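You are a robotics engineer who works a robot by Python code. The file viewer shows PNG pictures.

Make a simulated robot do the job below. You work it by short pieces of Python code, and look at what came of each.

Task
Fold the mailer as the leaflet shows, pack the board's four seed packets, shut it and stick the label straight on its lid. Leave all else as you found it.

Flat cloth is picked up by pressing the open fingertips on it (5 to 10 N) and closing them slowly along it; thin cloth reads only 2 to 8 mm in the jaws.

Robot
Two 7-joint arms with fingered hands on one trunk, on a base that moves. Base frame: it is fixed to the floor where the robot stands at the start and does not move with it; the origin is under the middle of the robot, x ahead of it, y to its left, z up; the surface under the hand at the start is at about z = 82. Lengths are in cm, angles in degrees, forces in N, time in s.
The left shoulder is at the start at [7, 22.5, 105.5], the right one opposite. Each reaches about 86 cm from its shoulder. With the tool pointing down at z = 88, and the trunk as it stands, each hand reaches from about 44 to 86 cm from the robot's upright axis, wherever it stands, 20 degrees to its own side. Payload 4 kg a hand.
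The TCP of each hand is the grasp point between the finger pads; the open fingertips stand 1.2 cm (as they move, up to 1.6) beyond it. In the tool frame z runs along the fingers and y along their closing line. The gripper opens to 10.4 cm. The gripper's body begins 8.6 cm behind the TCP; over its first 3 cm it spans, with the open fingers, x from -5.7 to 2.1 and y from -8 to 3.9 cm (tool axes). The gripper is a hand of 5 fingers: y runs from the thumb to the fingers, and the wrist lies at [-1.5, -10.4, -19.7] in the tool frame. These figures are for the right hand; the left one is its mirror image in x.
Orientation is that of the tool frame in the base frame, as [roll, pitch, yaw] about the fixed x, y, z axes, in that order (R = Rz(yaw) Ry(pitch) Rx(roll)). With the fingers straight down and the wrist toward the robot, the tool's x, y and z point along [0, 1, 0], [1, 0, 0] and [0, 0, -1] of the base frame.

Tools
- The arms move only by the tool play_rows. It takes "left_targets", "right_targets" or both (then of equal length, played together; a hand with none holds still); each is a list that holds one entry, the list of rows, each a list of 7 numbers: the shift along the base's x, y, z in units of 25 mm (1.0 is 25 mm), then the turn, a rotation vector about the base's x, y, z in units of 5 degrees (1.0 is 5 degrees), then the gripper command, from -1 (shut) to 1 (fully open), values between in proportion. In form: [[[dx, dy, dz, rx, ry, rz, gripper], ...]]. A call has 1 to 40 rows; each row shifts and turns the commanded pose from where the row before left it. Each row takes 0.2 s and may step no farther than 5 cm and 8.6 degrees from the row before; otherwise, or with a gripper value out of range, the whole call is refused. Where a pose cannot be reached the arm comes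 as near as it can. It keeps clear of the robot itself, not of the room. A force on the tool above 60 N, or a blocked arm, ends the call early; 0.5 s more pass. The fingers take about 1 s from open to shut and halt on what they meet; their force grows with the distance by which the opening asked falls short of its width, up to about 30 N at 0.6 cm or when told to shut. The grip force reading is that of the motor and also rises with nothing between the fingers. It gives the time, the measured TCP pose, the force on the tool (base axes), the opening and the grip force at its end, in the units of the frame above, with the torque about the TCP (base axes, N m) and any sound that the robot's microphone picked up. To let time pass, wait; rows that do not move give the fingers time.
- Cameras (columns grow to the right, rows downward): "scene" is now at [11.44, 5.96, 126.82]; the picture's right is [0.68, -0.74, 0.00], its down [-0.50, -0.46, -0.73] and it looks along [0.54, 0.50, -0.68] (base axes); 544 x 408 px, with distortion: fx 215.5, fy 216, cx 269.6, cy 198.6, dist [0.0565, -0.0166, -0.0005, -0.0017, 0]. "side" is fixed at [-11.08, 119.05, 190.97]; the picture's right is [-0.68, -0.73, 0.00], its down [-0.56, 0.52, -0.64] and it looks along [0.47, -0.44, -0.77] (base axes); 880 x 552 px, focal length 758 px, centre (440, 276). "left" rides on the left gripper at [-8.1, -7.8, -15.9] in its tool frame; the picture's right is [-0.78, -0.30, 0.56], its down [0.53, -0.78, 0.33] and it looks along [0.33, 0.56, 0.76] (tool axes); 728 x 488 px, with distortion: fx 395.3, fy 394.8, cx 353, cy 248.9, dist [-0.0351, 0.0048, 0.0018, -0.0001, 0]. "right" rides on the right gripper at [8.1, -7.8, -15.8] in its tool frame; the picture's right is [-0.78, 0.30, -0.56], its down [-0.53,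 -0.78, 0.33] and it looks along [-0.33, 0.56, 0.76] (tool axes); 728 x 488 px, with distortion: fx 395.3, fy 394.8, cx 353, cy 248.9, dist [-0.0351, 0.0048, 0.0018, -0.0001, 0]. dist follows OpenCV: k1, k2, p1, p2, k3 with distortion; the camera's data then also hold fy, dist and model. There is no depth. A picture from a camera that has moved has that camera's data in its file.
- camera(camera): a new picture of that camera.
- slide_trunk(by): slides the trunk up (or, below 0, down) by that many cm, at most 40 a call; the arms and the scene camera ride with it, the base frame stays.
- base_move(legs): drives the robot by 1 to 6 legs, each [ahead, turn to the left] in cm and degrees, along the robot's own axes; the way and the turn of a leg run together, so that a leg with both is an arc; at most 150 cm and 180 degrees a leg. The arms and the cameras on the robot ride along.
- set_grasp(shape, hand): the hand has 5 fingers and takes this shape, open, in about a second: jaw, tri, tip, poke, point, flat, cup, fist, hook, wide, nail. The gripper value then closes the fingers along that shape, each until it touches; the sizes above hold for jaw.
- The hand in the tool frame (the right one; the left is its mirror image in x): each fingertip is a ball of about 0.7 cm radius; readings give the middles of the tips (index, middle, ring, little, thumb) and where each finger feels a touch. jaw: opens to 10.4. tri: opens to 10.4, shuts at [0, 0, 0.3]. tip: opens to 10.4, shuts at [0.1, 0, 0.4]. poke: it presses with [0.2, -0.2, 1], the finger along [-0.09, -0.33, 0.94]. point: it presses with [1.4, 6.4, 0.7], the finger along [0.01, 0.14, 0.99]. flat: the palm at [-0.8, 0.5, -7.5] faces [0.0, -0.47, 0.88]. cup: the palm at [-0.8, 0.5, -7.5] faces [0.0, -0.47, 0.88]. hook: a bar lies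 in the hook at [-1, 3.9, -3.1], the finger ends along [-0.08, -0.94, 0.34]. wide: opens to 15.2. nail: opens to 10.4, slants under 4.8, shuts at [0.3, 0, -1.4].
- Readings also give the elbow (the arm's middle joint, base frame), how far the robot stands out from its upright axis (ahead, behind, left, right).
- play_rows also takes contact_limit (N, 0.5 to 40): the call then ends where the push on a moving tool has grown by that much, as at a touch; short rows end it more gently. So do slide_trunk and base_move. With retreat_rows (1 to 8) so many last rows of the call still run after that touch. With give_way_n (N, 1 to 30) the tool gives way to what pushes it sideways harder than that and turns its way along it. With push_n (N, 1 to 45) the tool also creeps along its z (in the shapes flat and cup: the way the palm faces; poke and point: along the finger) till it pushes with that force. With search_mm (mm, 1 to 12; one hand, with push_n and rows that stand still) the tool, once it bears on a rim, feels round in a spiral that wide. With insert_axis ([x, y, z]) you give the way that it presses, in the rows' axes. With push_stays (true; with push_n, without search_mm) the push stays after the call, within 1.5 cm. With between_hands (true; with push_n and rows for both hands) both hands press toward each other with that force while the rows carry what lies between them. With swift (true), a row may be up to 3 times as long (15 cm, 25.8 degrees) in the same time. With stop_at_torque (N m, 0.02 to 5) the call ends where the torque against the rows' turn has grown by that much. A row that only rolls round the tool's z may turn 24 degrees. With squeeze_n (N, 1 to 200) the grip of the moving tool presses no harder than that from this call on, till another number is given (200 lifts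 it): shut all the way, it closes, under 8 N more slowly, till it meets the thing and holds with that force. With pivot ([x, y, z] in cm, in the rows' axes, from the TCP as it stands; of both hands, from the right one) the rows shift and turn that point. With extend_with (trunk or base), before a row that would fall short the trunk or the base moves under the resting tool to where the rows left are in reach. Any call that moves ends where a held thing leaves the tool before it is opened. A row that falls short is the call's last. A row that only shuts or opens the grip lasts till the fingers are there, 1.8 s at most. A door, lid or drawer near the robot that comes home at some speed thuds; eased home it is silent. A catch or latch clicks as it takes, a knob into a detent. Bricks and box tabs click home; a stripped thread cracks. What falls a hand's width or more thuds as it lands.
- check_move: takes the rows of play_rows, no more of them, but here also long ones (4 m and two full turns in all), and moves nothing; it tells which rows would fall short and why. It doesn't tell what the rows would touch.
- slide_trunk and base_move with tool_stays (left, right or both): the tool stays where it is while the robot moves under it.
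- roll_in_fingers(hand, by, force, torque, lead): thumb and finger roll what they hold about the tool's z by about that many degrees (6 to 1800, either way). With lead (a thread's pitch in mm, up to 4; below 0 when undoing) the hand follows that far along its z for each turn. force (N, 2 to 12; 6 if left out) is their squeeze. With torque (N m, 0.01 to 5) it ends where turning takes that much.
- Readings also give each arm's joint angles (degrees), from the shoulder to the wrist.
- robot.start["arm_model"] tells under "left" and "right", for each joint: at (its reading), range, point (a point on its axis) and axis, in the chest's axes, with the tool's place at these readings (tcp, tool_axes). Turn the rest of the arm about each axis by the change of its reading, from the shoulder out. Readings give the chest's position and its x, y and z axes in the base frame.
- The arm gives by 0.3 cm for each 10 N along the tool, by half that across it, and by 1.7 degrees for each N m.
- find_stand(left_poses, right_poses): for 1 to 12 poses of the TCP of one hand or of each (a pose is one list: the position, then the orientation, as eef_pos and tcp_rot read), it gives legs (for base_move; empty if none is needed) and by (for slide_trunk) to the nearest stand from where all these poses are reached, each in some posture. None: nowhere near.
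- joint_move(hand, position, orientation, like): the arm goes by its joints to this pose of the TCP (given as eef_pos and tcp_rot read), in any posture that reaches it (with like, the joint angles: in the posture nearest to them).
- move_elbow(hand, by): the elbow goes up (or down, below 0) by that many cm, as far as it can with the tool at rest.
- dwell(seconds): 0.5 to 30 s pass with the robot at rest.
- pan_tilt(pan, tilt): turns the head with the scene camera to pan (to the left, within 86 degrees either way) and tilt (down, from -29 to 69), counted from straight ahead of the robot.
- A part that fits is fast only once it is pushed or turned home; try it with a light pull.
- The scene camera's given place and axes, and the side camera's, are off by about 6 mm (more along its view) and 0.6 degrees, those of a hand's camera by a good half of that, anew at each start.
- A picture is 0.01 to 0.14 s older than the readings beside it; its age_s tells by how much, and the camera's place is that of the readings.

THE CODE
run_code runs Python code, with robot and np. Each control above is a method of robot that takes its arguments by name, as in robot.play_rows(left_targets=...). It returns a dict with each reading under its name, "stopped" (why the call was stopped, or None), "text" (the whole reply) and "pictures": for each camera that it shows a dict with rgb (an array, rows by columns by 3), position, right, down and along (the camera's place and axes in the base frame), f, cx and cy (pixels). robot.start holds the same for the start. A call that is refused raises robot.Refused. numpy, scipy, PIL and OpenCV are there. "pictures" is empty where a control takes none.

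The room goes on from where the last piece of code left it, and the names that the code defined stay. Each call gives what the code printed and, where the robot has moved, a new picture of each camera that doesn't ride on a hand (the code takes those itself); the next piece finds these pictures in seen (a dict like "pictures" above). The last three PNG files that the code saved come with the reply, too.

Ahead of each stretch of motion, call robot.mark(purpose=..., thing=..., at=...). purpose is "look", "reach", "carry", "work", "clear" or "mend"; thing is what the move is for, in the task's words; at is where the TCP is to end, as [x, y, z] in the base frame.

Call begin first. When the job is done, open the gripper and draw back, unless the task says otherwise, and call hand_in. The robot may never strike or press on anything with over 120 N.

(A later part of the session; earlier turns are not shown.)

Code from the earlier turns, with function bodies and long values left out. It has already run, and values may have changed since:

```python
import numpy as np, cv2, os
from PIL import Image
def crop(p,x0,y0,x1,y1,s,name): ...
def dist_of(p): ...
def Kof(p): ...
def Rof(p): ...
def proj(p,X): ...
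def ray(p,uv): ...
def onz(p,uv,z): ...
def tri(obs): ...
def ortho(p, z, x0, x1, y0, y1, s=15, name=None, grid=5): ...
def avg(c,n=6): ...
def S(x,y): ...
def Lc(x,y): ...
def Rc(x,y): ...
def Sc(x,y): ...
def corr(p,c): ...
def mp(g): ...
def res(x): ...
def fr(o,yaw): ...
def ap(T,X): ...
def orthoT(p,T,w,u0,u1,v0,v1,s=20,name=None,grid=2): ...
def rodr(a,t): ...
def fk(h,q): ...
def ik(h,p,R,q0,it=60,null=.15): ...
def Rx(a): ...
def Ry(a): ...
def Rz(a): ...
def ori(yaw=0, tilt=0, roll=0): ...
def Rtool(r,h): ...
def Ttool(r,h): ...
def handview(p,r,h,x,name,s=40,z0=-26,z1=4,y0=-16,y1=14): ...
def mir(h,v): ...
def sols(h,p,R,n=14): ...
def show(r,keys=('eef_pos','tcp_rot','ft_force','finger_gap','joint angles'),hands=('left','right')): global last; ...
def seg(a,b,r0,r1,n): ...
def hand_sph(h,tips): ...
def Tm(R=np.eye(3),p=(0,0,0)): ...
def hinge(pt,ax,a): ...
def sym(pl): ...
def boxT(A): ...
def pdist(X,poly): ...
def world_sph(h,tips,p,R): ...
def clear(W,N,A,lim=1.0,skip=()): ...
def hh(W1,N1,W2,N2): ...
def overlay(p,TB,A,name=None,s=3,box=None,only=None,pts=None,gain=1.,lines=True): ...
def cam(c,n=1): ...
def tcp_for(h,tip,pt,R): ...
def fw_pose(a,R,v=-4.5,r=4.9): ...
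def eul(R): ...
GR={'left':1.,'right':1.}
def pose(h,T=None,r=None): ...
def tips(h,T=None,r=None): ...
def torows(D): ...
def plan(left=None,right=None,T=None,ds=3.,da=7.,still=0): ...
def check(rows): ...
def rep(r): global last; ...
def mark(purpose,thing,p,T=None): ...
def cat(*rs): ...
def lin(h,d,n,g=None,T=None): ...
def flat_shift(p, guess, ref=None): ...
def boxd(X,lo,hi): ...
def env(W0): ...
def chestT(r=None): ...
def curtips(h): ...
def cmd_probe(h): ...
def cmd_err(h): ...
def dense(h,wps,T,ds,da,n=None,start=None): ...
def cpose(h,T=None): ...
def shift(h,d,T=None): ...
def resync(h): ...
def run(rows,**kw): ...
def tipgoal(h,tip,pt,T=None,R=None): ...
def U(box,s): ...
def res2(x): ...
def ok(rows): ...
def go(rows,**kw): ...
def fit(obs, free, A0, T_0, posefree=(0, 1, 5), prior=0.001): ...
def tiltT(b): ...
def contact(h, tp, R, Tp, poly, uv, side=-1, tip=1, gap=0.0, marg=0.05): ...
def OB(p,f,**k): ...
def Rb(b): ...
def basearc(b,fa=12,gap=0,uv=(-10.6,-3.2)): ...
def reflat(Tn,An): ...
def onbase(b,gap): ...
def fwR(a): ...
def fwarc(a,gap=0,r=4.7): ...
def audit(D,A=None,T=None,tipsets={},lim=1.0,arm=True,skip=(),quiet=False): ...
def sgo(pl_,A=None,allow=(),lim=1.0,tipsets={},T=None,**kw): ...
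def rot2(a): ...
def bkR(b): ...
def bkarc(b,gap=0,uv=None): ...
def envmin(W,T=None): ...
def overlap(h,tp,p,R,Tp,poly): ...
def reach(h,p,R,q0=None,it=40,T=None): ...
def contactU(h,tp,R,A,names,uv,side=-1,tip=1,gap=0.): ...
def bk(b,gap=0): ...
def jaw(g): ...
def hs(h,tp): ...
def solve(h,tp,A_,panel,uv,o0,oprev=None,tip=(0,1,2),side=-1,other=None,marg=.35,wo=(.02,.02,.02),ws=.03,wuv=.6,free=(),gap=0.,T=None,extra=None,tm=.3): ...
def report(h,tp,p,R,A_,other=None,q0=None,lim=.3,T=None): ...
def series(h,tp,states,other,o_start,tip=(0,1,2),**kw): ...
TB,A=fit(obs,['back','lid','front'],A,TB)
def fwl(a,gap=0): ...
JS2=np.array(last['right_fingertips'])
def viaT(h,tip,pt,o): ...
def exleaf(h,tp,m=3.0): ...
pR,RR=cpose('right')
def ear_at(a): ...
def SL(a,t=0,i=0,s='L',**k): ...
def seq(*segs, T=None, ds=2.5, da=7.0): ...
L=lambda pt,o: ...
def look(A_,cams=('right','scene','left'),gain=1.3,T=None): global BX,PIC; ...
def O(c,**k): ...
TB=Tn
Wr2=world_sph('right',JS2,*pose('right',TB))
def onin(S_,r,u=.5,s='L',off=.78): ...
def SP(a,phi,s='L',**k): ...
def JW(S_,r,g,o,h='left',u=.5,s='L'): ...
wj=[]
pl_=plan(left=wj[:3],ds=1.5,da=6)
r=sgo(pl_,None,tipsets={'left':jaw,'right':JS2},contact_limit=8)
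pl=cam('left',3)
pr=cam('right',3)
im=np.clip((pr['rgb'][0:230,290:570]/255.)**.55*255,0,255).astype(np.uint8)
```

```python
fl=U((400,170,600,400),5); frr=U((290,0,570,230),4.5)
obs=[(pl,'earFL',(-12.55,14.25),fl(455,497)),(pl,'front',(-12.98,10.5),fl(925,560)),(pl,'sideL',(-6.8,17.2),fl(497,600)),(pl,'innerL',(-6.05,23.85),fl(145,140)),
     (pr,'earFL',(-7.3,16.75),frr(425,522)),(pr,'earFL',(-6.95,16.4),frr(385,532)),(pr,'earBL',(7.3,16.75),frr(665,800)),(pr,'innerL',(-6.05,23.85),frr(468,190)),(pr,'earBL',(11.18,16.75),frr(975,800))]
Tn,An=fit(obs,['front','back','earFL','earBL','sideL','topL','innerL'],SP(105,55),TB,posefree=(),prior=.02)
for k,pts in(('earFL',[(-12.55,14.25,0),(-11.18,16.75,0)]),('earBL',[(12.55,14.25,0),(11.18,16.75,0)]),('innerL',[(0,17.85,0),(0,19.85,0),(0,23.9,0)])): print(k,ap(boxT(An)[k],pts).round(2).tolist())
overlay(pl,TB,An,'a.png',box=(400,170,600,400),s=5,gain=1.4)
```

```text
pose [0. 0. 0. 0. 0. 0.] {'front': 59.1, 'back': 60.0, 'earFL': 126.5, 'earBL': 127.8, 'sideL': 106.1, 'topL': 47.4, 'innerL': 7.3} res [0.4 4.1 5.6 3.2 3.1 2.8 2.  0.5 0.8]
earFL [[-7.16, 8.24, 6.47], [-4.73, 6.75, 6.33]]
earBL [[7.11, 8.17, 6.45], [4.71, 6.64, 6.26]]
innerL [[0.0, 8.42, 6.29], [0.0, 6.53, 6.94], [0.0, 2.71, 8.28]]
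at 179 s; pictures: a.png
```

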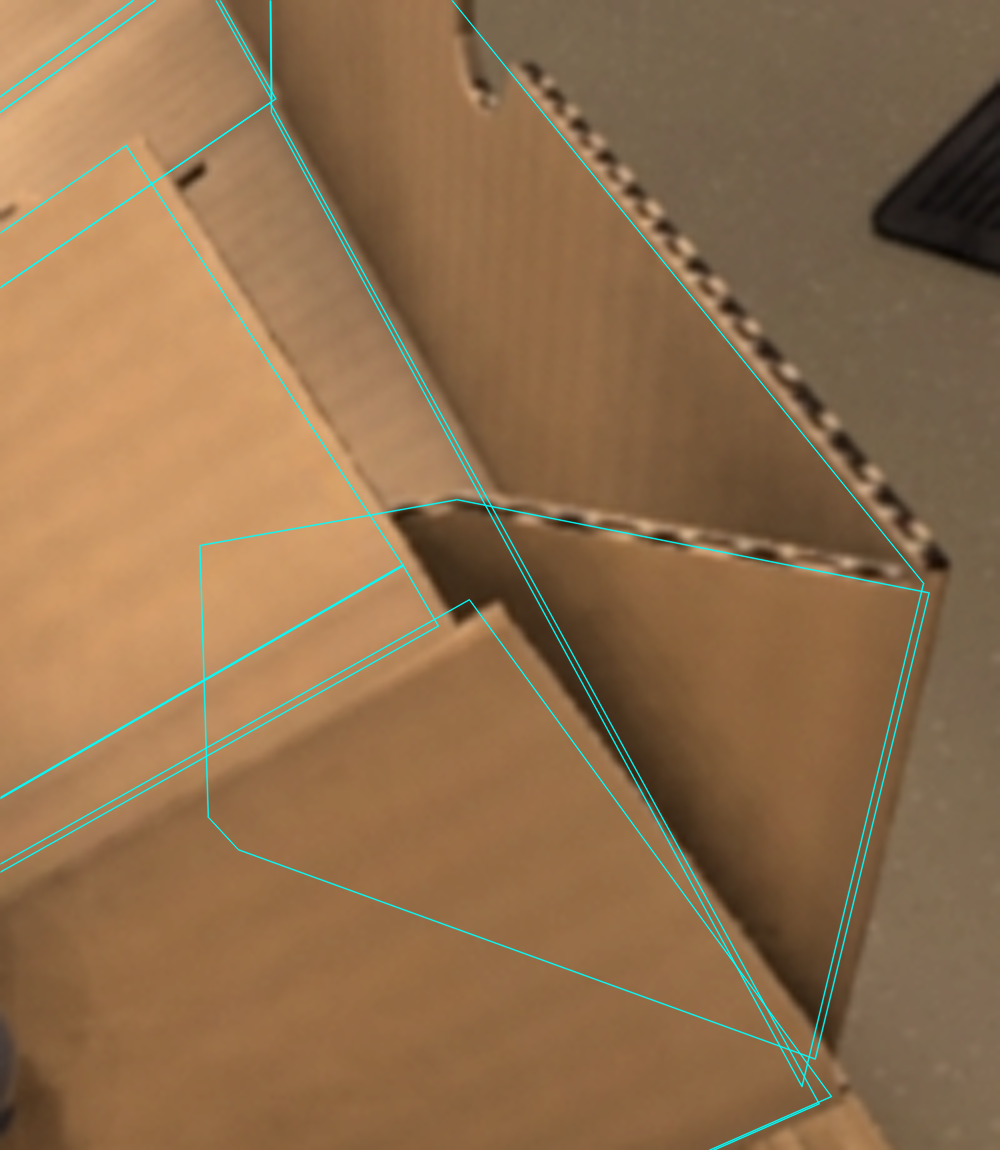

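```python
A.update(front=59,back=60)
def ST(h1,h2,h3,eF,eB,s='L',**k): return dict(A,**{'side'+s:h1,'top'+s:h2,'inner'+s:h3,'earF'+s:eF,'earB'+s:eB},**k)
def onpanel(S_,r,u,g,o,tip=0,gap=0.,h='left',s='L'):
    R=ori(*o); tp=jaw(g); B=boxT(S_)['inner'+s]; sg=1 if s=='L' else -1
    p=tcp_for(h,tp[tip],ap(B,(u,sg*(17.85+r),-.8)),R); n=-B[:3,2]
    X=ap(np.linalg.inv(B),mir(h,tp)[:4]@R.T+p); m=sg*X[:,1]>17.6
    p=p+n*((X[m,2].max()+.78)+gap); return (p,R,g)
def show_(w,S_,h='left',other=None,lim=.8):
    tp=mir(h,jaw(w[2]))@w[1].T+w[0]; print('ix',tp[0].round(1),'mid',tp[1].round(1),'th',tp[4].round(1),end=''); return report(h,jaw(w[2]),w[0],w[1],S_,other,lim=lim)
sw=[(ST(103,46,11,122,123),4.0,-1.0,.5,(-76,22,0)),(ST(99,45,16,115,116),3.7,-.9,1,(-58,17,0)),(ST(95,44,21,108,109),3.4,-.8,1,(-38,15,2)),(ST(91,42,26,102,103),3.2,-.8,1,(-18,17,3)),(ST(89,42,29,99,100),3.0,-.8,1,(-2,21,3))]
ws=[]
for S_,r_,u,g,o in sw: ws.append(onpanel(S_,r_,u,g,o)); show_(ws[-1],S_,other=Wr2)
fw=[(ST(89,42,29,97,100,front=70),3.0,-.8,.55,(-1,24,3)),(ST(89,42,29,92,100,front=88),3.0,-.8,.2,(0,29,3))]
wt=[]
for S_,r_,u,g,o in fw: wt.append(onpanel(S_,r_,u,g,o)); show_(wt[-1],S_,other=Wr2)
pl_=plan(left=ws+wt,ds=1.5,da=7); audit(pl_[1],None,tipsets={'left':jaw,'right':JS2}); check(pl_[0])
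```

```text
ix [-1.   5.3  8.5] mid [0.7 5.6 8.5] th [-2.5 13.7  5.2]   tcp [-1.5  9.6  7.1] {'innerL': (-0.08, 'index')} {} hh 4.4 [52, 53, -82, 102, -60, 31, 110] 
ix [-0.9  6.   8.5] mid [0.6 6.8 8.5] th [-6.4 15.9  5.2]   tcp [-3.4 11.1  7.1] {'innerL': (-0.08, 'index')} {} hh 5.2 [30, 56, -59, 116, -110, 31, 159] 
ix [-0.8  6.8  8.5] mid [0.3 8.1 8.5] th [-9.3 14.4  5.6]   tcp [-4.9 10.8  7.4] {'innerL': (-0.08, 'index')} {} hh 5.9 [74, 55, -118, 128, -5, -37, 78] 
ix [-0.8  7.5  8.6] mid [-0.2  9.1  8.6] th [-11.3  11.7   5.3]   tcp [-6.   9.9  7.2] {'innerL': (-0.08, 'index')} {} hh 6.6 [54, 50, -104, 133, -12, -66, 84] 
ix [-0.8  7.9  8.5] mid [-0.6  9.6  8.5] th [-11.8   9.1   4.4]   tcp [-6.3  8.8  6.7] {'innerL': (-0.08, 'index')} {} hh 7.0 [39, 40, -95, 131, -22, -87, 86] 
ix [-0.8  7.9  8.5] mid [-0.7  9.6  8.5] th [-9.5  8.9  4.8]   tcp [-5.2  8.7  6.9] {'front': (0.14, 'thumb'), 'innerL': (-0.08, 'index')} {} hh 6.9 [36, 40, -92, 130, -26, -85, 85] 
ix [-0.8  7.9  8.5] mid [-0.7  9.6  8.6] th [-7.5  8.7  4.9]   tcp [-4.3  8.6  7. ] {'front': (-0.12, 'thumb'), 'innerL': (-0.08, 'index')} {} hh 6.9 [30, 39, -87, 127, -34, -83, 84] 
rows 15 {'left reach': (-21.41, '[-34.0, -22.0, -8.0, 133.0, -163.0, 47.0, 140.0]', 13)}
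CHECK every row is in reach
left fingertips at the last pose, as now bent (base frame): [[41.1, 48.5, 90.5], [40.9, 50.1, 90.6], [40.9, 51.7, 91.0], [40.5, 53.2, 92.2], [35.1, 49.2, 87.3]]
at 179 s; pictures: scene, side
```

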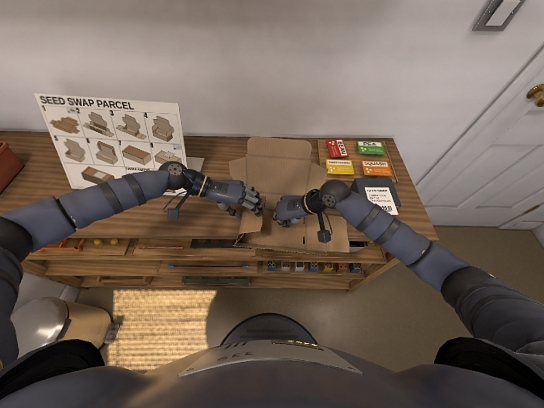

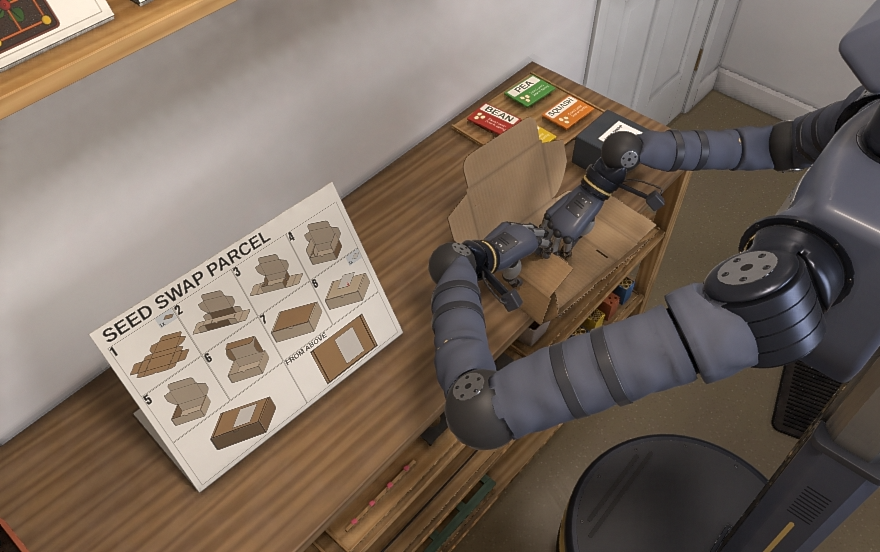

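```python
back_=[onpanel(ST(90,85,12,90,90,front=85,back=85),r_,u,g,o) for r_,u,g,o in [(2.8,-.8,.4,(-15,20,0)),(3,-.8,.6,(-40,10,0)),(3.5,-.8,.3,(-65,10,0)),(4.2,-1,-.1,(-90,12,0))]]
check(plan(left=ws+wt+back_+wj[5:],ds=2.5,da=8)[0])
```

```text
CHECK left hand would fall short: row 9, 10, 11 (row 9: joint 5, 7 at its end (1 is at the shoulder); short by 0.5 cm and 5.0 degrees; another posture of the arm reaches the last pose; with extend_with the robot looks for a place from which the rows are in reach)
left fingertips at the last pose, as now bent (base frame): [[41.0, 47.4, 84.1], [42.6, 47.6, 84.3], [44.2, 47.4, 84.5], [45.8, 47.0, 85.7], [41.5, 54.2, 85.4]]
at 179 s; pictures: scene, side
```

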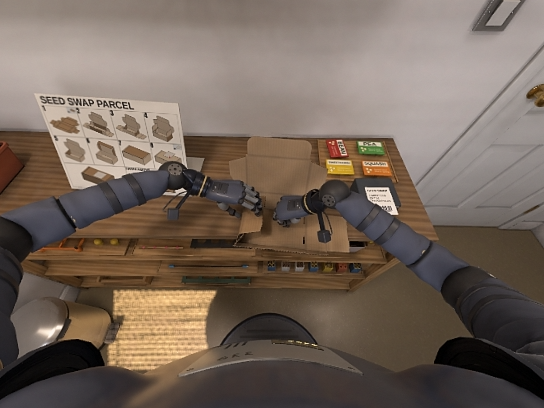

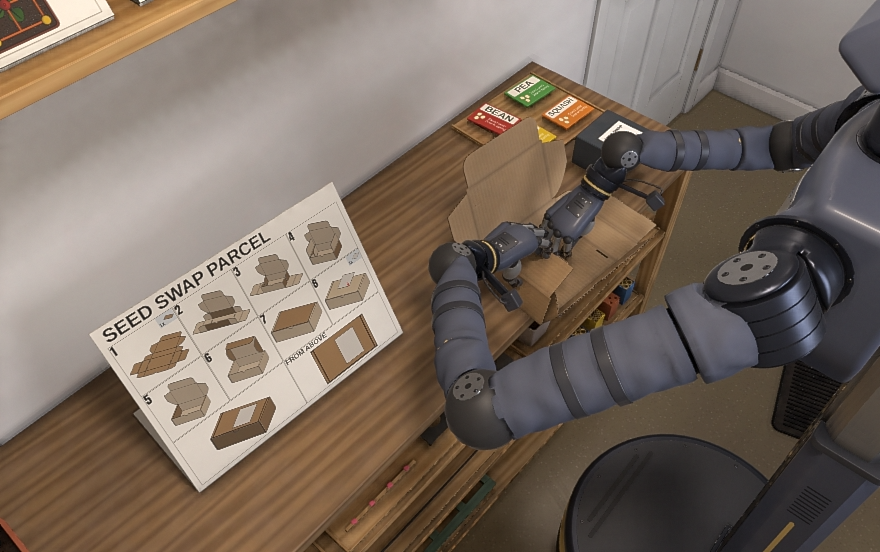

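```python
def qtrace(h,D,every=2):
    Ci=np.linalg.inv(chestT()); q=np.array(last[h+'_joint angles']); out=[]
    for i,(p,R) in enumerate(zip(D[h][0],D[h][1])):
        q,e,_=ik(h,ap(Ci,p),Ci[:3,:3]@R,q,14,.03)
        if i%every==0: out.append(q[[0,2,4,5,6]].round().astype(int).tolist()+([round(e,1)] if e>.2 else []))
    return out
def chk(rows):
    try: return robot.check_move(**rows)['text'].split('\n')[0][:150]
    except robot.Refused as e: return 'REFUSED '+str(e)[:80]
for tl in ([8,2,2,12,21],[14,8,6,14,21],[28,32,30,26,22],[30,38,38,30,22]):
    ws=[onpanel(S_,r_,u,g,(o[0],t,o[2])) for (S_,r_,u,g,o),t in zip(sw,tl)]
    pl_=plan(left=ws+wt,ds=1.5,da=7); print(tl,qtrace('left',pl_[1])); print('  ',chk(pl_[0]),'|',chk(plan(left=ws+wt,ds=2.5,da=8.4)[0]),'|',chk(plan(left=ws+wt,ds=1.,da=4)[0]))
```

```text
[8, 2, 2, 12, 21] [[52, -78, -52, 48, 96], [61, -88, -67, 37, 119], [69, -96, -90, 33, 151], [50, -75, -116, 46, 171, np.float64(2.1)], [11, -29, -139, 76, 171], [-1, -19, -158, 81, 170], [-12, -17, -163, 73, 171, np.float64(7.2)], [-29, -7, -163, 57, 143, np.float64(10.2)], [-36, -7, -163, 41, 138, np.float64(6.3)]]
   left hand would fall short: row 12, 13, 14, 15, 16, 17 (row 12: joint 5, 7 at its end (1 is at the shoulder); short by 0.6 cm and 7.0 degrees; another | left hand would fall short: row 10, 11, 12, 13, 14 (row 10: joint 5, 7 at its end (1 is at the shoulder); short by 0.8 cm and 9.0 degrees; another pos | left hand would fall short: row 20, 21, 22, 23, 24, 25, 26, 28 (row 20: joint 5, 7 at its end (1 is at the shoulder); short by 0.3 cm and 4.0 degrees;
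[14, 8, 6, 14, 21] [[52, -78, -52, 48, 96], [59, -87, -66, 35, 118], [66, -96, -92, 26, 152], [33, -58, -123, 46, 171, np.float64(1.7)], [4, -24, -144, 72, 171], [-8, -17, -163, 73, 169], [-21, -11, -163, 65, 157, np.float64(10.2)], [-34, -8, -163, 47, 141, np.float64(7.9)], [-35, -7, -163, 32, 134, np.float64(4.7)]]
   left hand would fall short: row 11, 12, 13, 14, 15, 16 (row 11: joint 5, 7 at its end (1 is at the shoulder); short by 0.4 cm and 5.0 degrees; another | left hand would fall short: row 9, 10, 11, 12, 13 (row 9: joint 5, 7 at its end (1 is at the shoulder); short by 0.6 cm and 6.0 degrees; another postu | left hand would fall short: row 19, 20, 21, 22, 23, 24, 25, 27 (row 19: joint 5, 7 at its end (1 is at the shoulder); short by 0.3 cm and 4.0 degrees;
[28, 32, 30, 26, 22] [[52, -78, -52, 48, 96], [45, -76, -50, 34, 97], [36, -73, -48, 17, 95], [37, -81, -46, -4, 96], [39, -90, -37, -28, 88], [34, -88, -30, -49, 82], [28, -83, -27, -69, 78], [23, -78, -29, -81, 75]]
   every row is in reach | every row is in reach | every row is in reach
[30, 38, 38, 30, 22] [[52, -78, -52, 48, 96], [43, -74, -48, 35, 93], [30, -66, -41, 23, 85], [15, -56, -34, 10, 74], [2, -48, -35, -6, 69], [1, -52, -33, -28, 66], [0, -54, -31, -49, 61], [0, -54, -30, -68, 56], [-1, -53, -40, -65, 60]]
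   every row is in reach | every row is in reach | every row is in reach
at 179 s; pictures: scene, side
```

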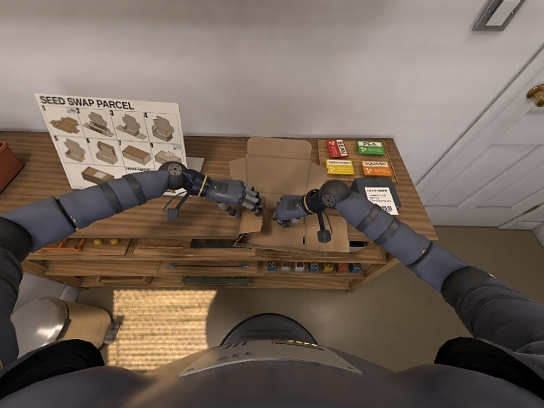

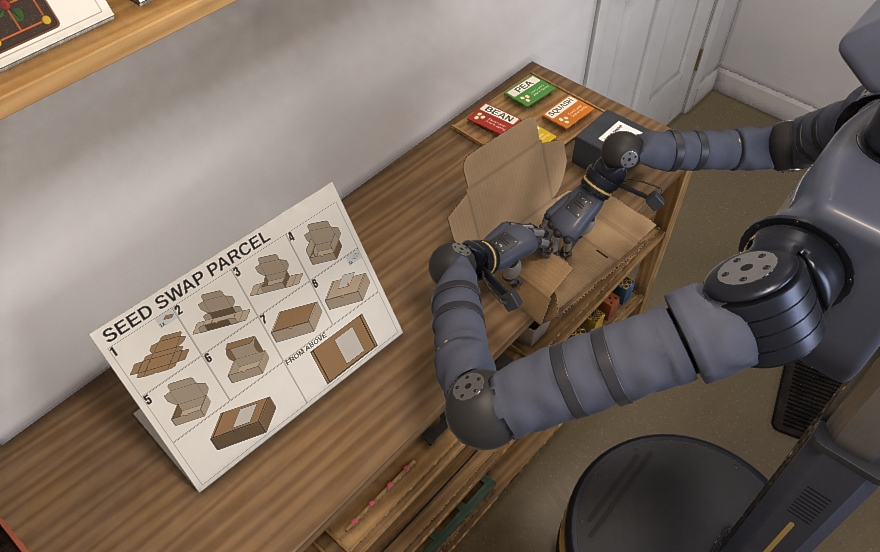

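```python
tl=[28,32,30,26,22]
ws=[onpanel(S_,r_,u,g,(o[0],t,o[2])) for (S_,r_,u,g,o),t in zip(sw,tl)]
pl_=plan(left=ws,ds=1.5,da=7)
states=[ST(106,47,7,127,128)]+[s[0] for s in sw]
def Aint(states):
    def f(t):
        x=t*(len(states)-1); i=min(int(x),len(states)-2); k=x-i; return {n:states[i].get(n,0)*(1-k)+states[i+1].get(n,0)*k for n in set(states[i])|set(states[i+1])}
    return f
bad,wv=audit(pl_[1],Aint(states),tipsets={'left':jaw,'right':JS2},lim=1.2)
assert all(v[0]>.4 for k,v in wv.items() if k.startswith('left') and k.split()[1] not in('innerL','topL','earFL','earBL')), wv
mark('work','mailer front wall',wt[-1][0])
r=sgo(pl_,None,tipsets={'left':jaw,'right':JS2},contact_limit=8); print(tips('left',TB).round(1))
look(sw[-1][0])
```

```text
rows 13 {'left sideL': (0.9, 'thumb', 0), 'left topL': (0.97, 'thumb', 0), 'left innerL': (-0.11, 'index', 10), 'right base': (0.06, 'middle', 0), 'left front': (0.81, 'thumb', 11), 'left earFL': (0.85, 'thumb', 11)}
rows 13 {}
t 182.5 stopped: None
  left tcp [-6.21  8.76  6.85] F [1.4 1.5 2.7] gap 9.44 gripF 0.2 q [37, 41, -93, 131, -24, -85, 85]
  right tcp [ 0.8  -4.13  1.12] F [ 4.  -0.  19.3] gap 0.0 gripF 30.0 q [28, 31, -50, 101, 59, -61, -41]
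  >> left_touch: [[-0.86, 4.91, 0.91], -, -, -, -] | left joints allow a turn about the tool's z of: [100.0, -90.0]
[[ -1.4   7.9   8.2]
 [ -0.6   9.5   8.8]
 [ -0.5  11.2   9.3]
 [ -1.5  12.7  10.9]
 [-11.6   9.1   4.5]]
{'right': ((0, 0, 728, 488), 1.786), 'scene': ((214, 117, 364, 269), 6), 'left': ((188, 0, 728, 429), 2.407)}
at 188 s; pictures: scene, side, a.png, b.png, c.png
```

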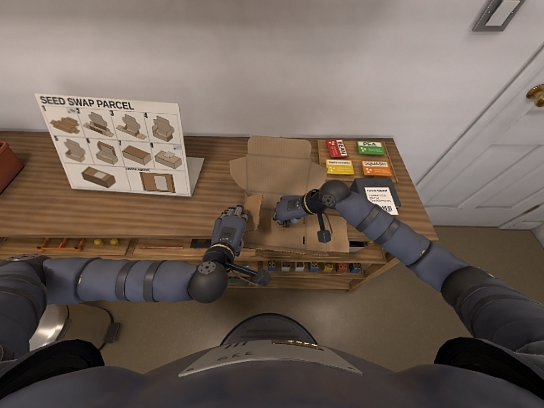

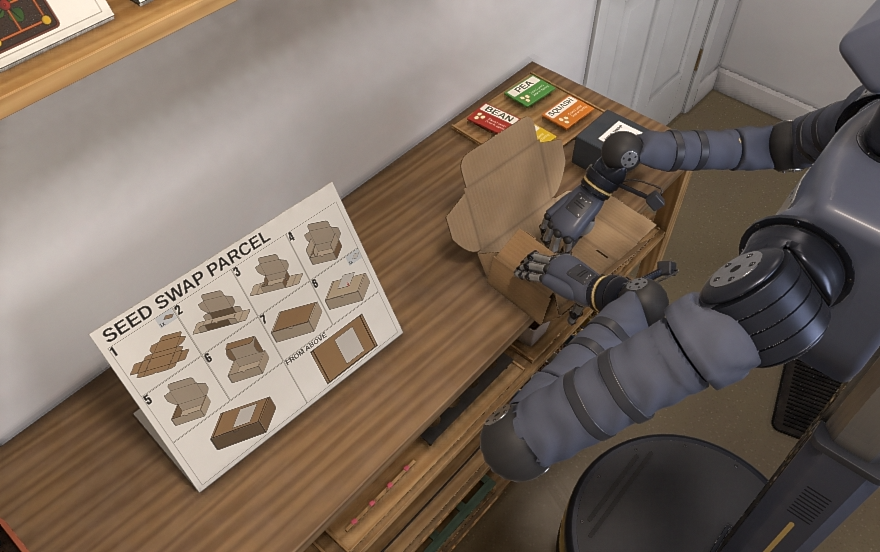

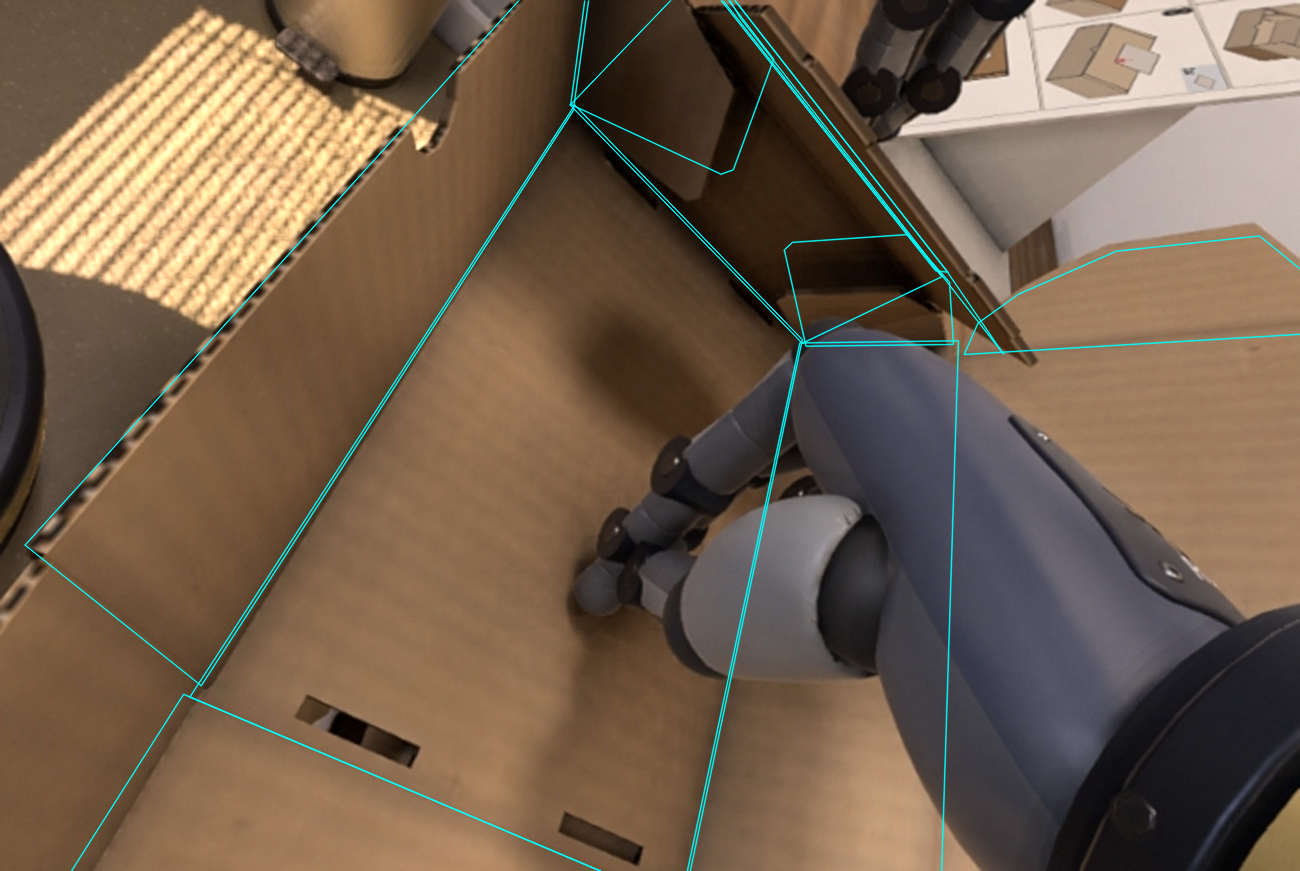

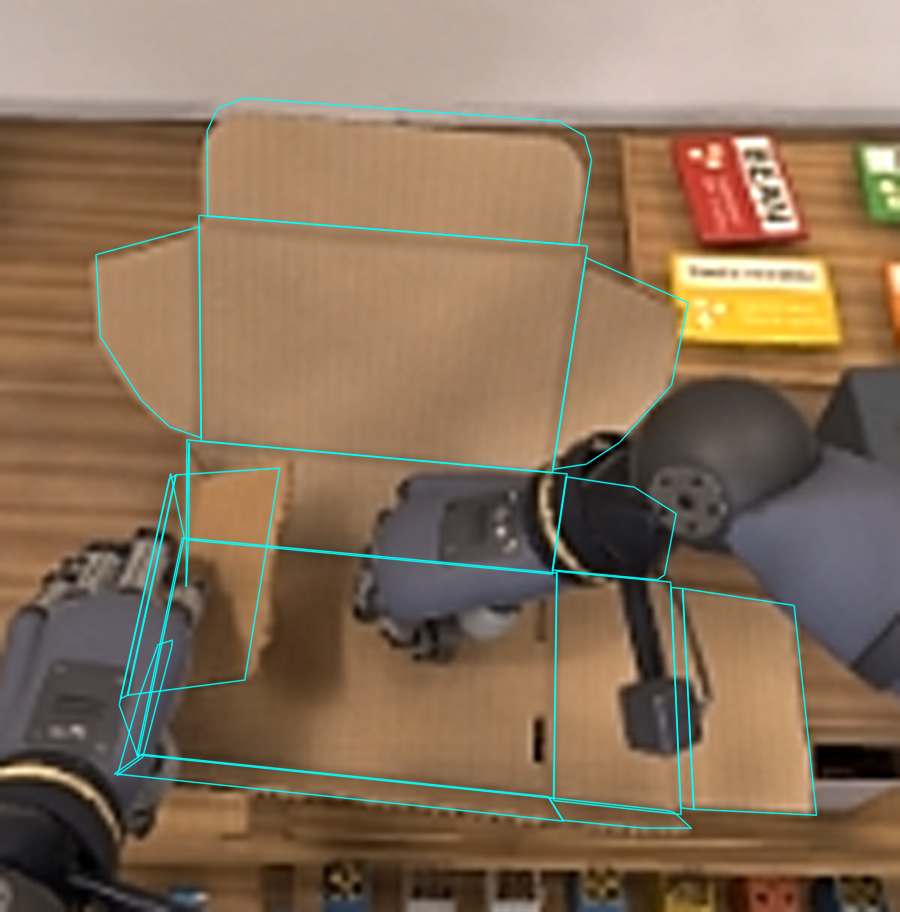

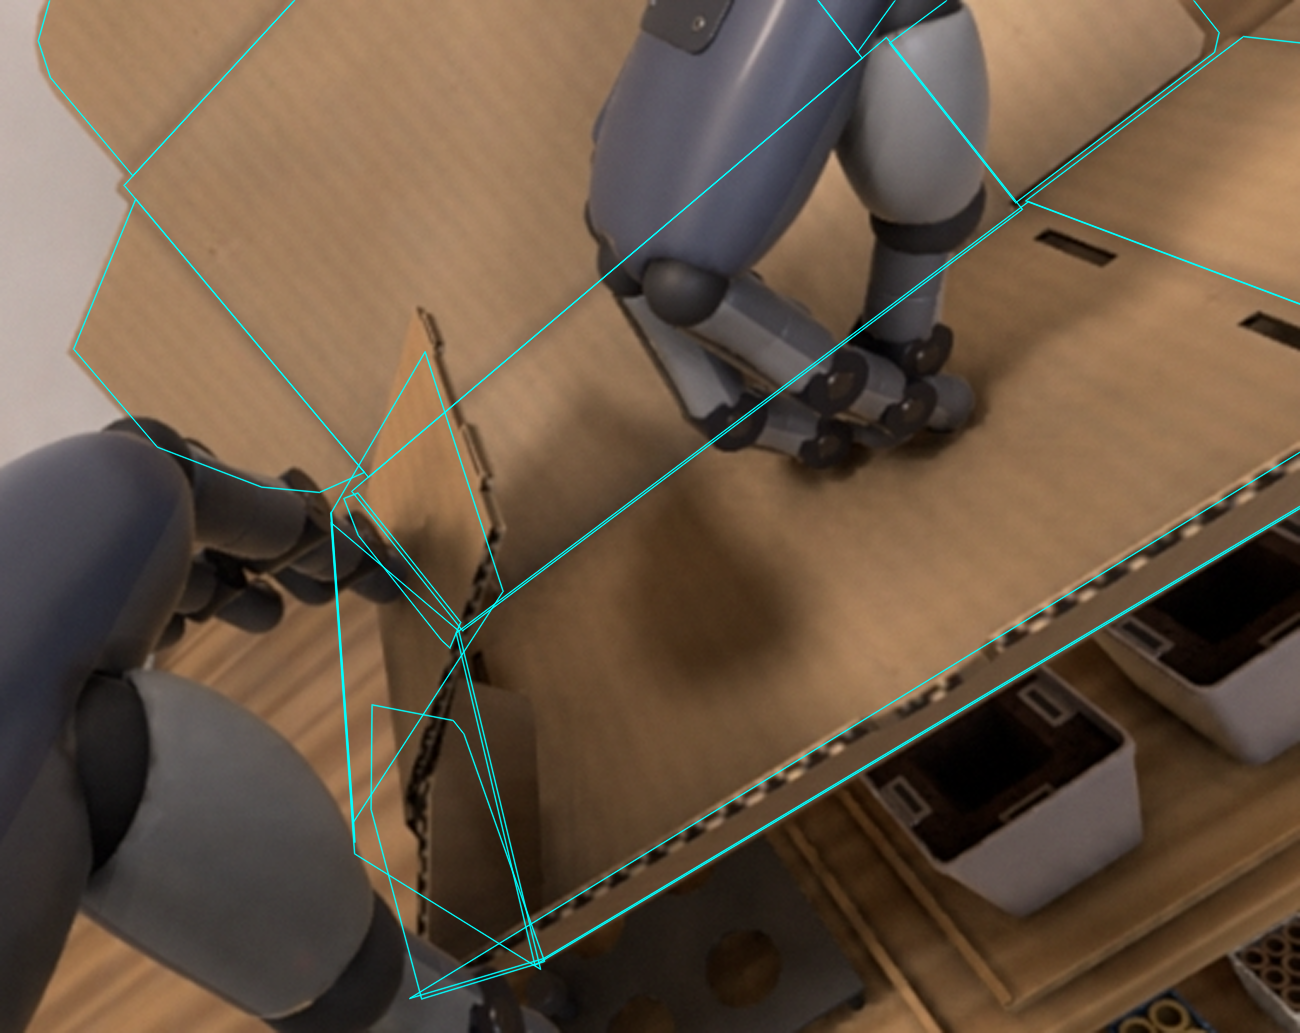

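```python
S1=ST(87,38,5,97,97); S2=ST(88,42,6,95,97,front=72); S3=ST(89,46,8,91,98,front=88)
w=[onpanel(S1,3.0,-.8,1,(7,26,5)),onpanel(S2,3.0,-.8,.6,(6,29,5)),onpanel(S3,3.0,-.8,.27,(4,32,4))]
for x,s in zip(w,(S1,S2,S3)): show_(x,s,other=Wr2)
print(chk(plan(left=w,ds=1.,da=5)[0]))
```

```text
ix [-0.8  9.4  9.6] mid [-0.9 11.1  9.7] th [-11.5   9.1   4.6]   tcp [-6.2  9.5  7.4] {'innerL': (-0.08, 'index')} {} hh 8.5 [11, 32, -68, 129, -39, -85, 69] 
ix [-0.8  8.9  9.4] mid [-0.9 10.6  9.5] th [-9.4  9.   4.9]   tcp [-5.2  9.3  7.4] {'front': (0.25, 'thumb'), 'innerL': (-0.08, 'index')} {} hh 8.0 [11, 33, -69, 128, -42, -82, 70] 
ix [-0.8  8.5  9.1] mid [-0.8 10.2  9.2] th [-7.7  8.9  5. ]   tcp [-4.4  9.   7.4] {'front': (0.03, 'thumb'), 'innerL': (-0.08, 'index')} {} hh 7.5 [12, 34, -70, 126, -44, -78, 73] 
every row is in reach
at 191 s; pictures: scene, side
```

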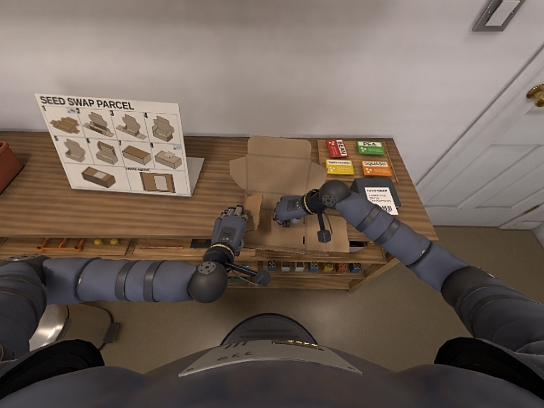

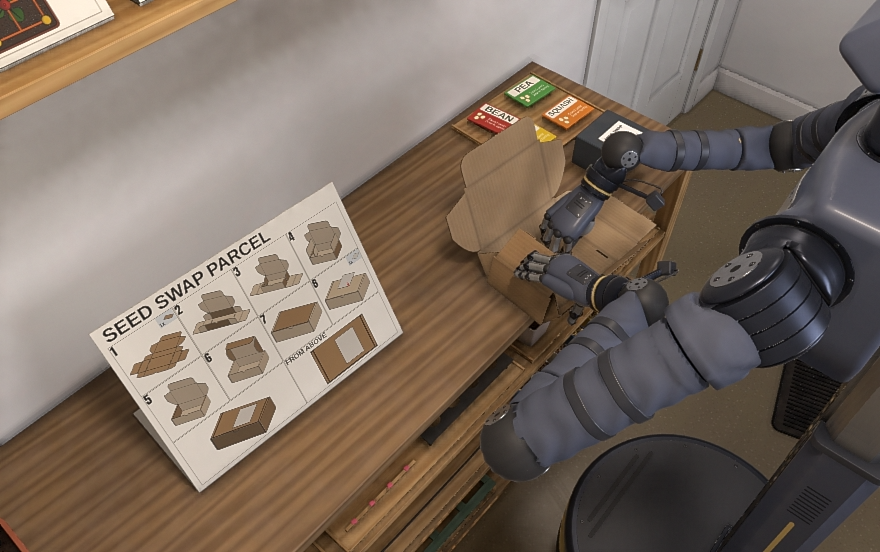

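```python
w=[onpanel(S1,3.0,-3.9,.27,(7,36,5)),onpanel(S2,3.0,-2.3,.27,(6,34,5)),onpanel(S3,3.0,-.75,.27,(4,32,4))]
for x,s in zip(w,(S1,S2,S3)): show_(x,s,other=Wr2)
pl_=seq(dict(left=w[:1],n=4),dict(left=w[1:],ds=.8))
r=sgo(pl_,None,tipsets={'left':jaw,'right':JS2},contact_limit=7); print(tips('left',TB).round(1))
look(S3)
```

```text
ix [-3.9  9.4  9.6] mid [-4.  11.1  9.7] th [-10.5   9.6   5. ]   tcp [-7.4  9.7  7.6] {'front': (-0.15, 'thumb'), 'earFL': (0.38, 'thumb'), 'innerL': (-0.08, 'index')} {} hh 9.4 [5, 34, -70, 127, -56, -80, 75] 
ix [-2.3  8.9  9.4] mid [-2.4 10.6  9.5] th [-9.1  9.2  5.1]   tcp [-5.8  9.3  7.5] {'front': (-0.13, 'thumb'), 'earFL': (0.67, 'thumb'), 'innerL': (-0.08, 'index')} {} hh 8.4 [8, 34, -70, 127, -50, -79, 73] 
ix [-0.8  8.5  9.1] mid [-0.8 10.2  9.2] th [-7.6  8.9  5. ]   tcp [-4.3  9.   7.4] {'front': (-0.02, 'thumb'), 'innerL': (-0.08, 'index')} {} hh 7.5 [12, 34, -70, 126, -44, -78, 73] 
rows 8 {}
t 195.1 stopped: stopped in row 6 (left hand): the held thing left the tool; the commanded pose is now the measured one
  left tcp [-6.47  9.61  7.63] F [1.1 0.4 0.5] gap 7.42 gripF 0.0 q [31, 36, -97, 127, -45, -96, 89]
  right tcp [ 0.88 -4.04  1.3 ] F [-1.3 -1.3  5.1] gap 0.0 gripF 29.9 q [28, 31, -50, 102, 59, -61, -41]
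  >> left_touch: [[-1.08, 4.69, 0.46], -, -, -, [-0.37, -5.99, 0.19]] | left joints allow a turn about the tool's z of: [230.0, -100.0] | stopped in row 6 (left hand): the held thing left the tool; the commanded pose is now the measured one
[[ -2.3   9.3  10.2]
 [ -3.2  10.9   9.7]
 [ -3.5  12.5  10.1]
 [ -4.1  13.9  11.4]
 [-10.6   9.4   4.5]]
{'right': ((0, 0, 728, 488), 1.786), 'scene': ((214, 118, 364, 267), 6), 'left': ((281, 0, 728, 437), 2.517)}
at 195 s; pictures: scene, side, a.png, b.png, c.png
```

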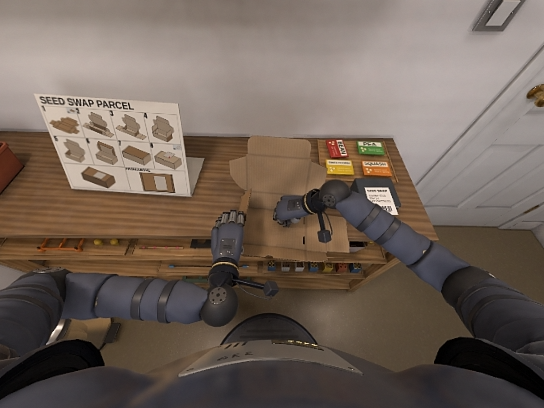

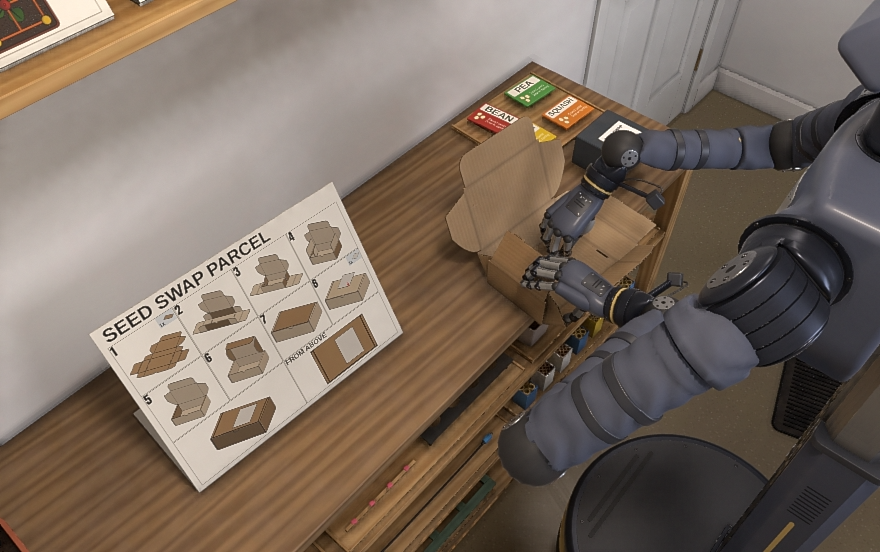

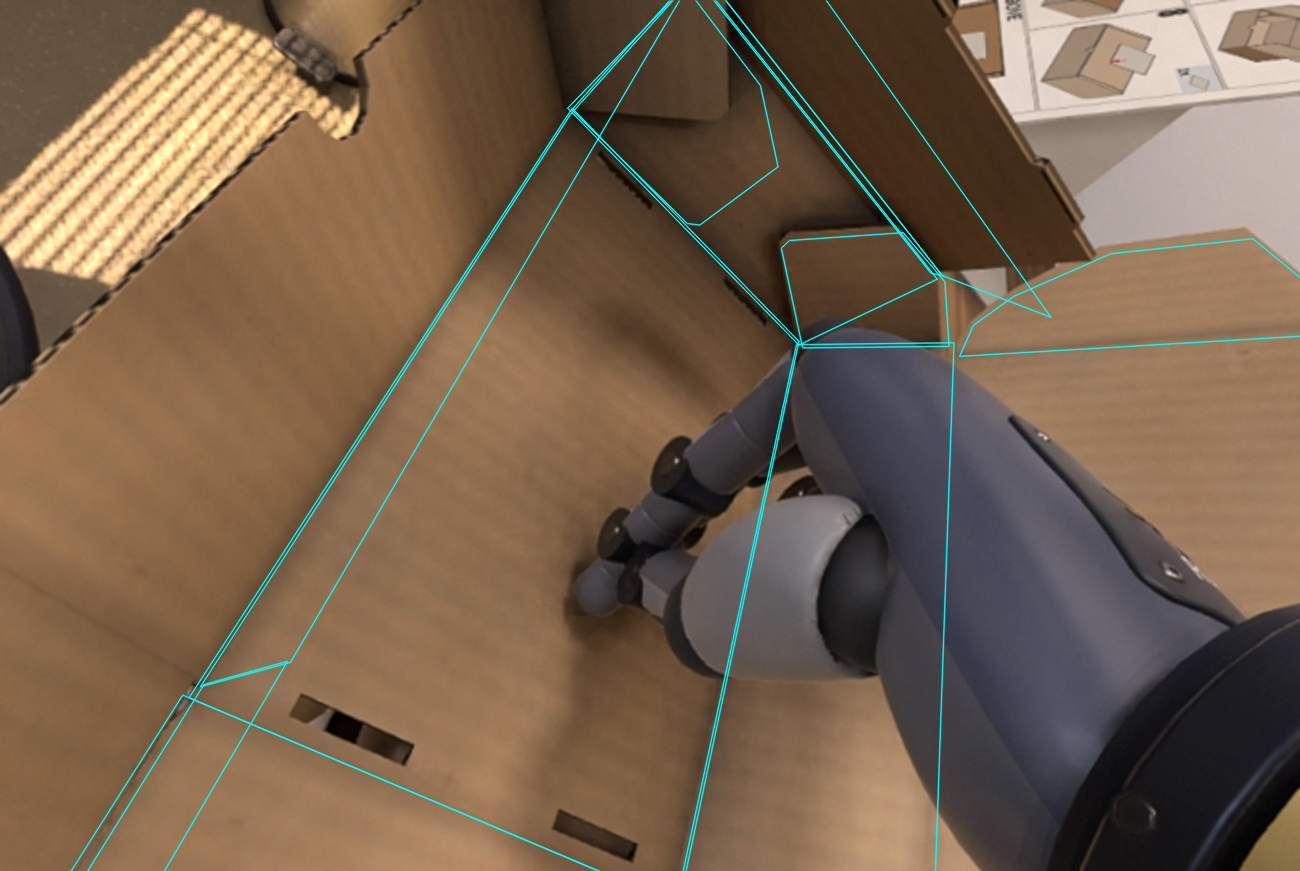

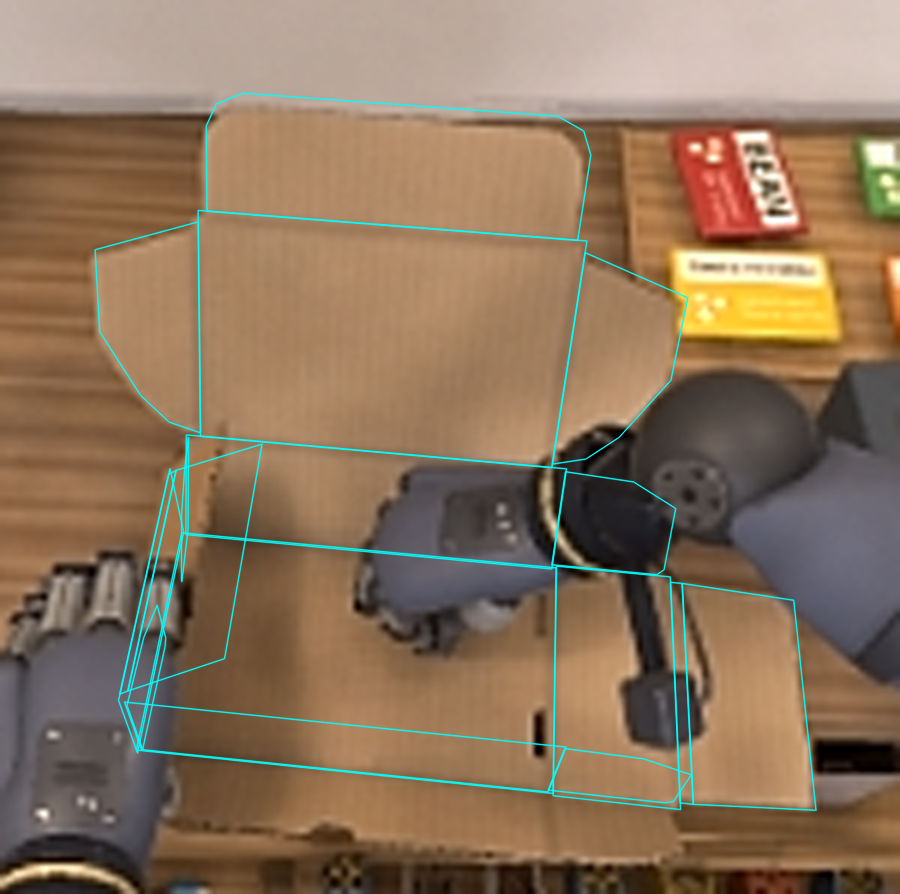

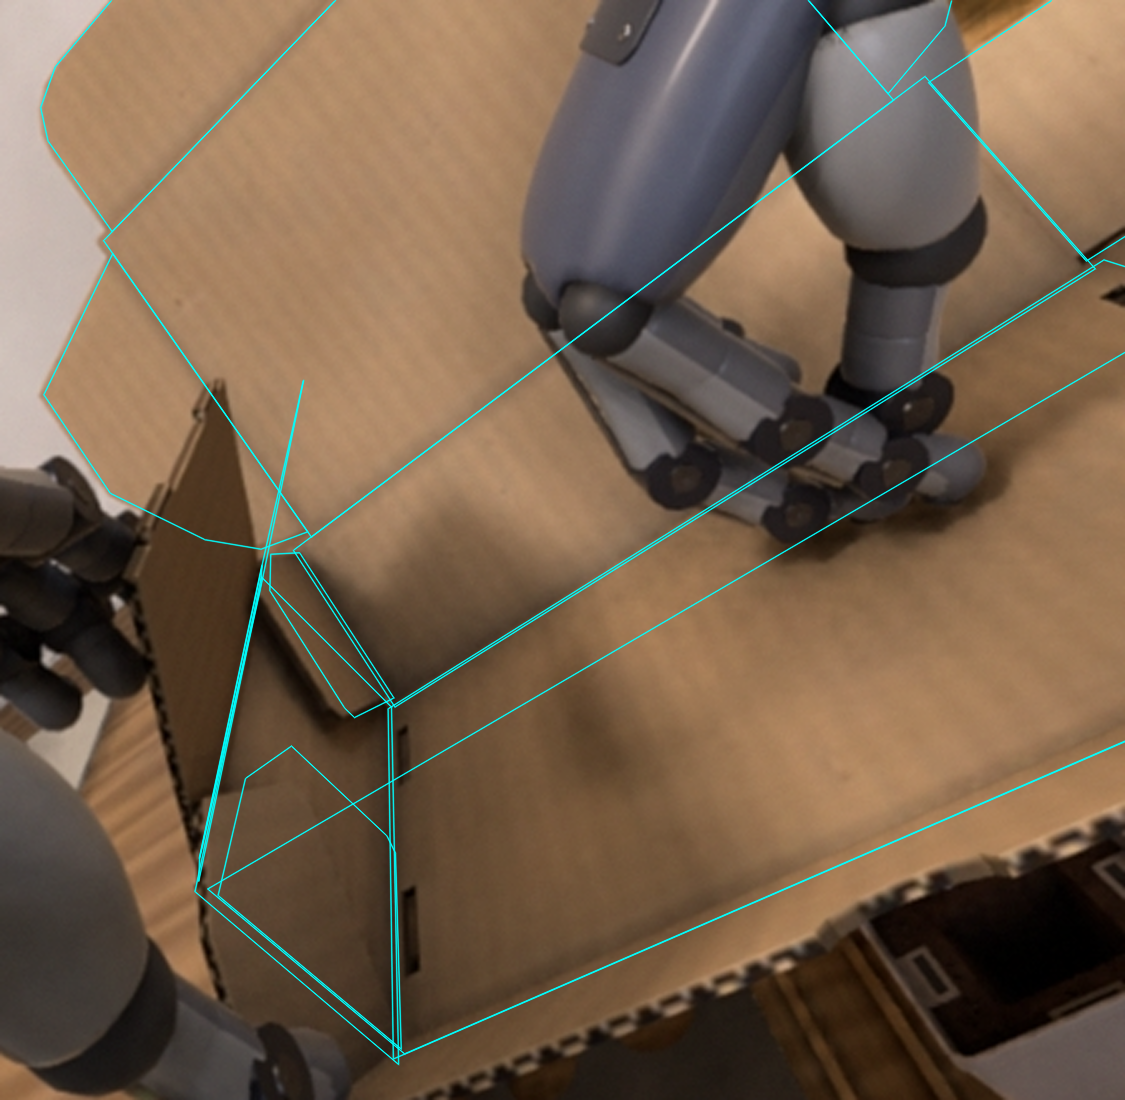

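```python
resync('right'); print(cpose('right')[0],cpose('left')[0],GR)
Sx=ST(87,30,4,88,95,front=44)
w=[onpanel(S1,3.2,-2.6,.27,(6,12,5)),onpanel(S1,3.2,-2.4,1,(6,13,5)),onpanel(S1,3.2,-2.4,1,(6,30,5))]
for x in w: show_(x,Sx,other=Wr2,lim=1.5)
pR=cpose('right')[0]; HR=(np.array([pR[0],pR[1],.0]),RR)
pl_=seq(dict(left=w[:1],right=[HR],da=6),dict(left=w[1:2],n=3),dict(left=w[2:],da=6))
print(chk(pl_[0])); audit(pl_[1],Sx,tipsets={'left':jaw,'right':JS2})
```

```text
[ 0.91535044 -4.10639812  1.00580698] [-6.56672264  9.60029804  7.76233388] {'left': 0.27, 'right': -1.0}
ix [-2.6  9.2  9.7] mid [-2.7 10.9  9.8] th [-10.5   9.2   8.2]   tcp [-6.6  9.5  9.3] {'innerL': (-0.68, 'index')} {} hh 8.8 [21, 31, -67, 134, -16, -98, 64] 
ix [-2.4  9.2  9.7] mid [-2.5 10.9  9.8] th [-13.9   8.9   7.3]   tcp [-8.2  9.3  8.8] {'innerL': (-0.68, 'index')} {} hh 8.8 [16, 31, -67, 135, -21, -97, 63] 
ix [-2.4  9.2  9.7] mid [-2.4 10.9  9.9] th [-12.7   9.3   4. ]   tcp [-7.6  9.5  7.2] {'front': (0.69, 'thumb'), 'earFL': (1.24, 'thumb'), 'innerL': (-0.68, 'index')} {} hh 8.8 [6, 34, -69, 130, -48, -81, 71] 
every row is in reach
rows 10 {'left front': (0.69, 'thumb', 10), 'left earFL': (0.31, 'thumb', 0), 'left innerL': (-0.75, 'index', 0), 'right table': (-0.91, 'middle', 10), 'right base': (-0.76, 'thumb', 4)}
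at 195 s; pictures: scene, side
```

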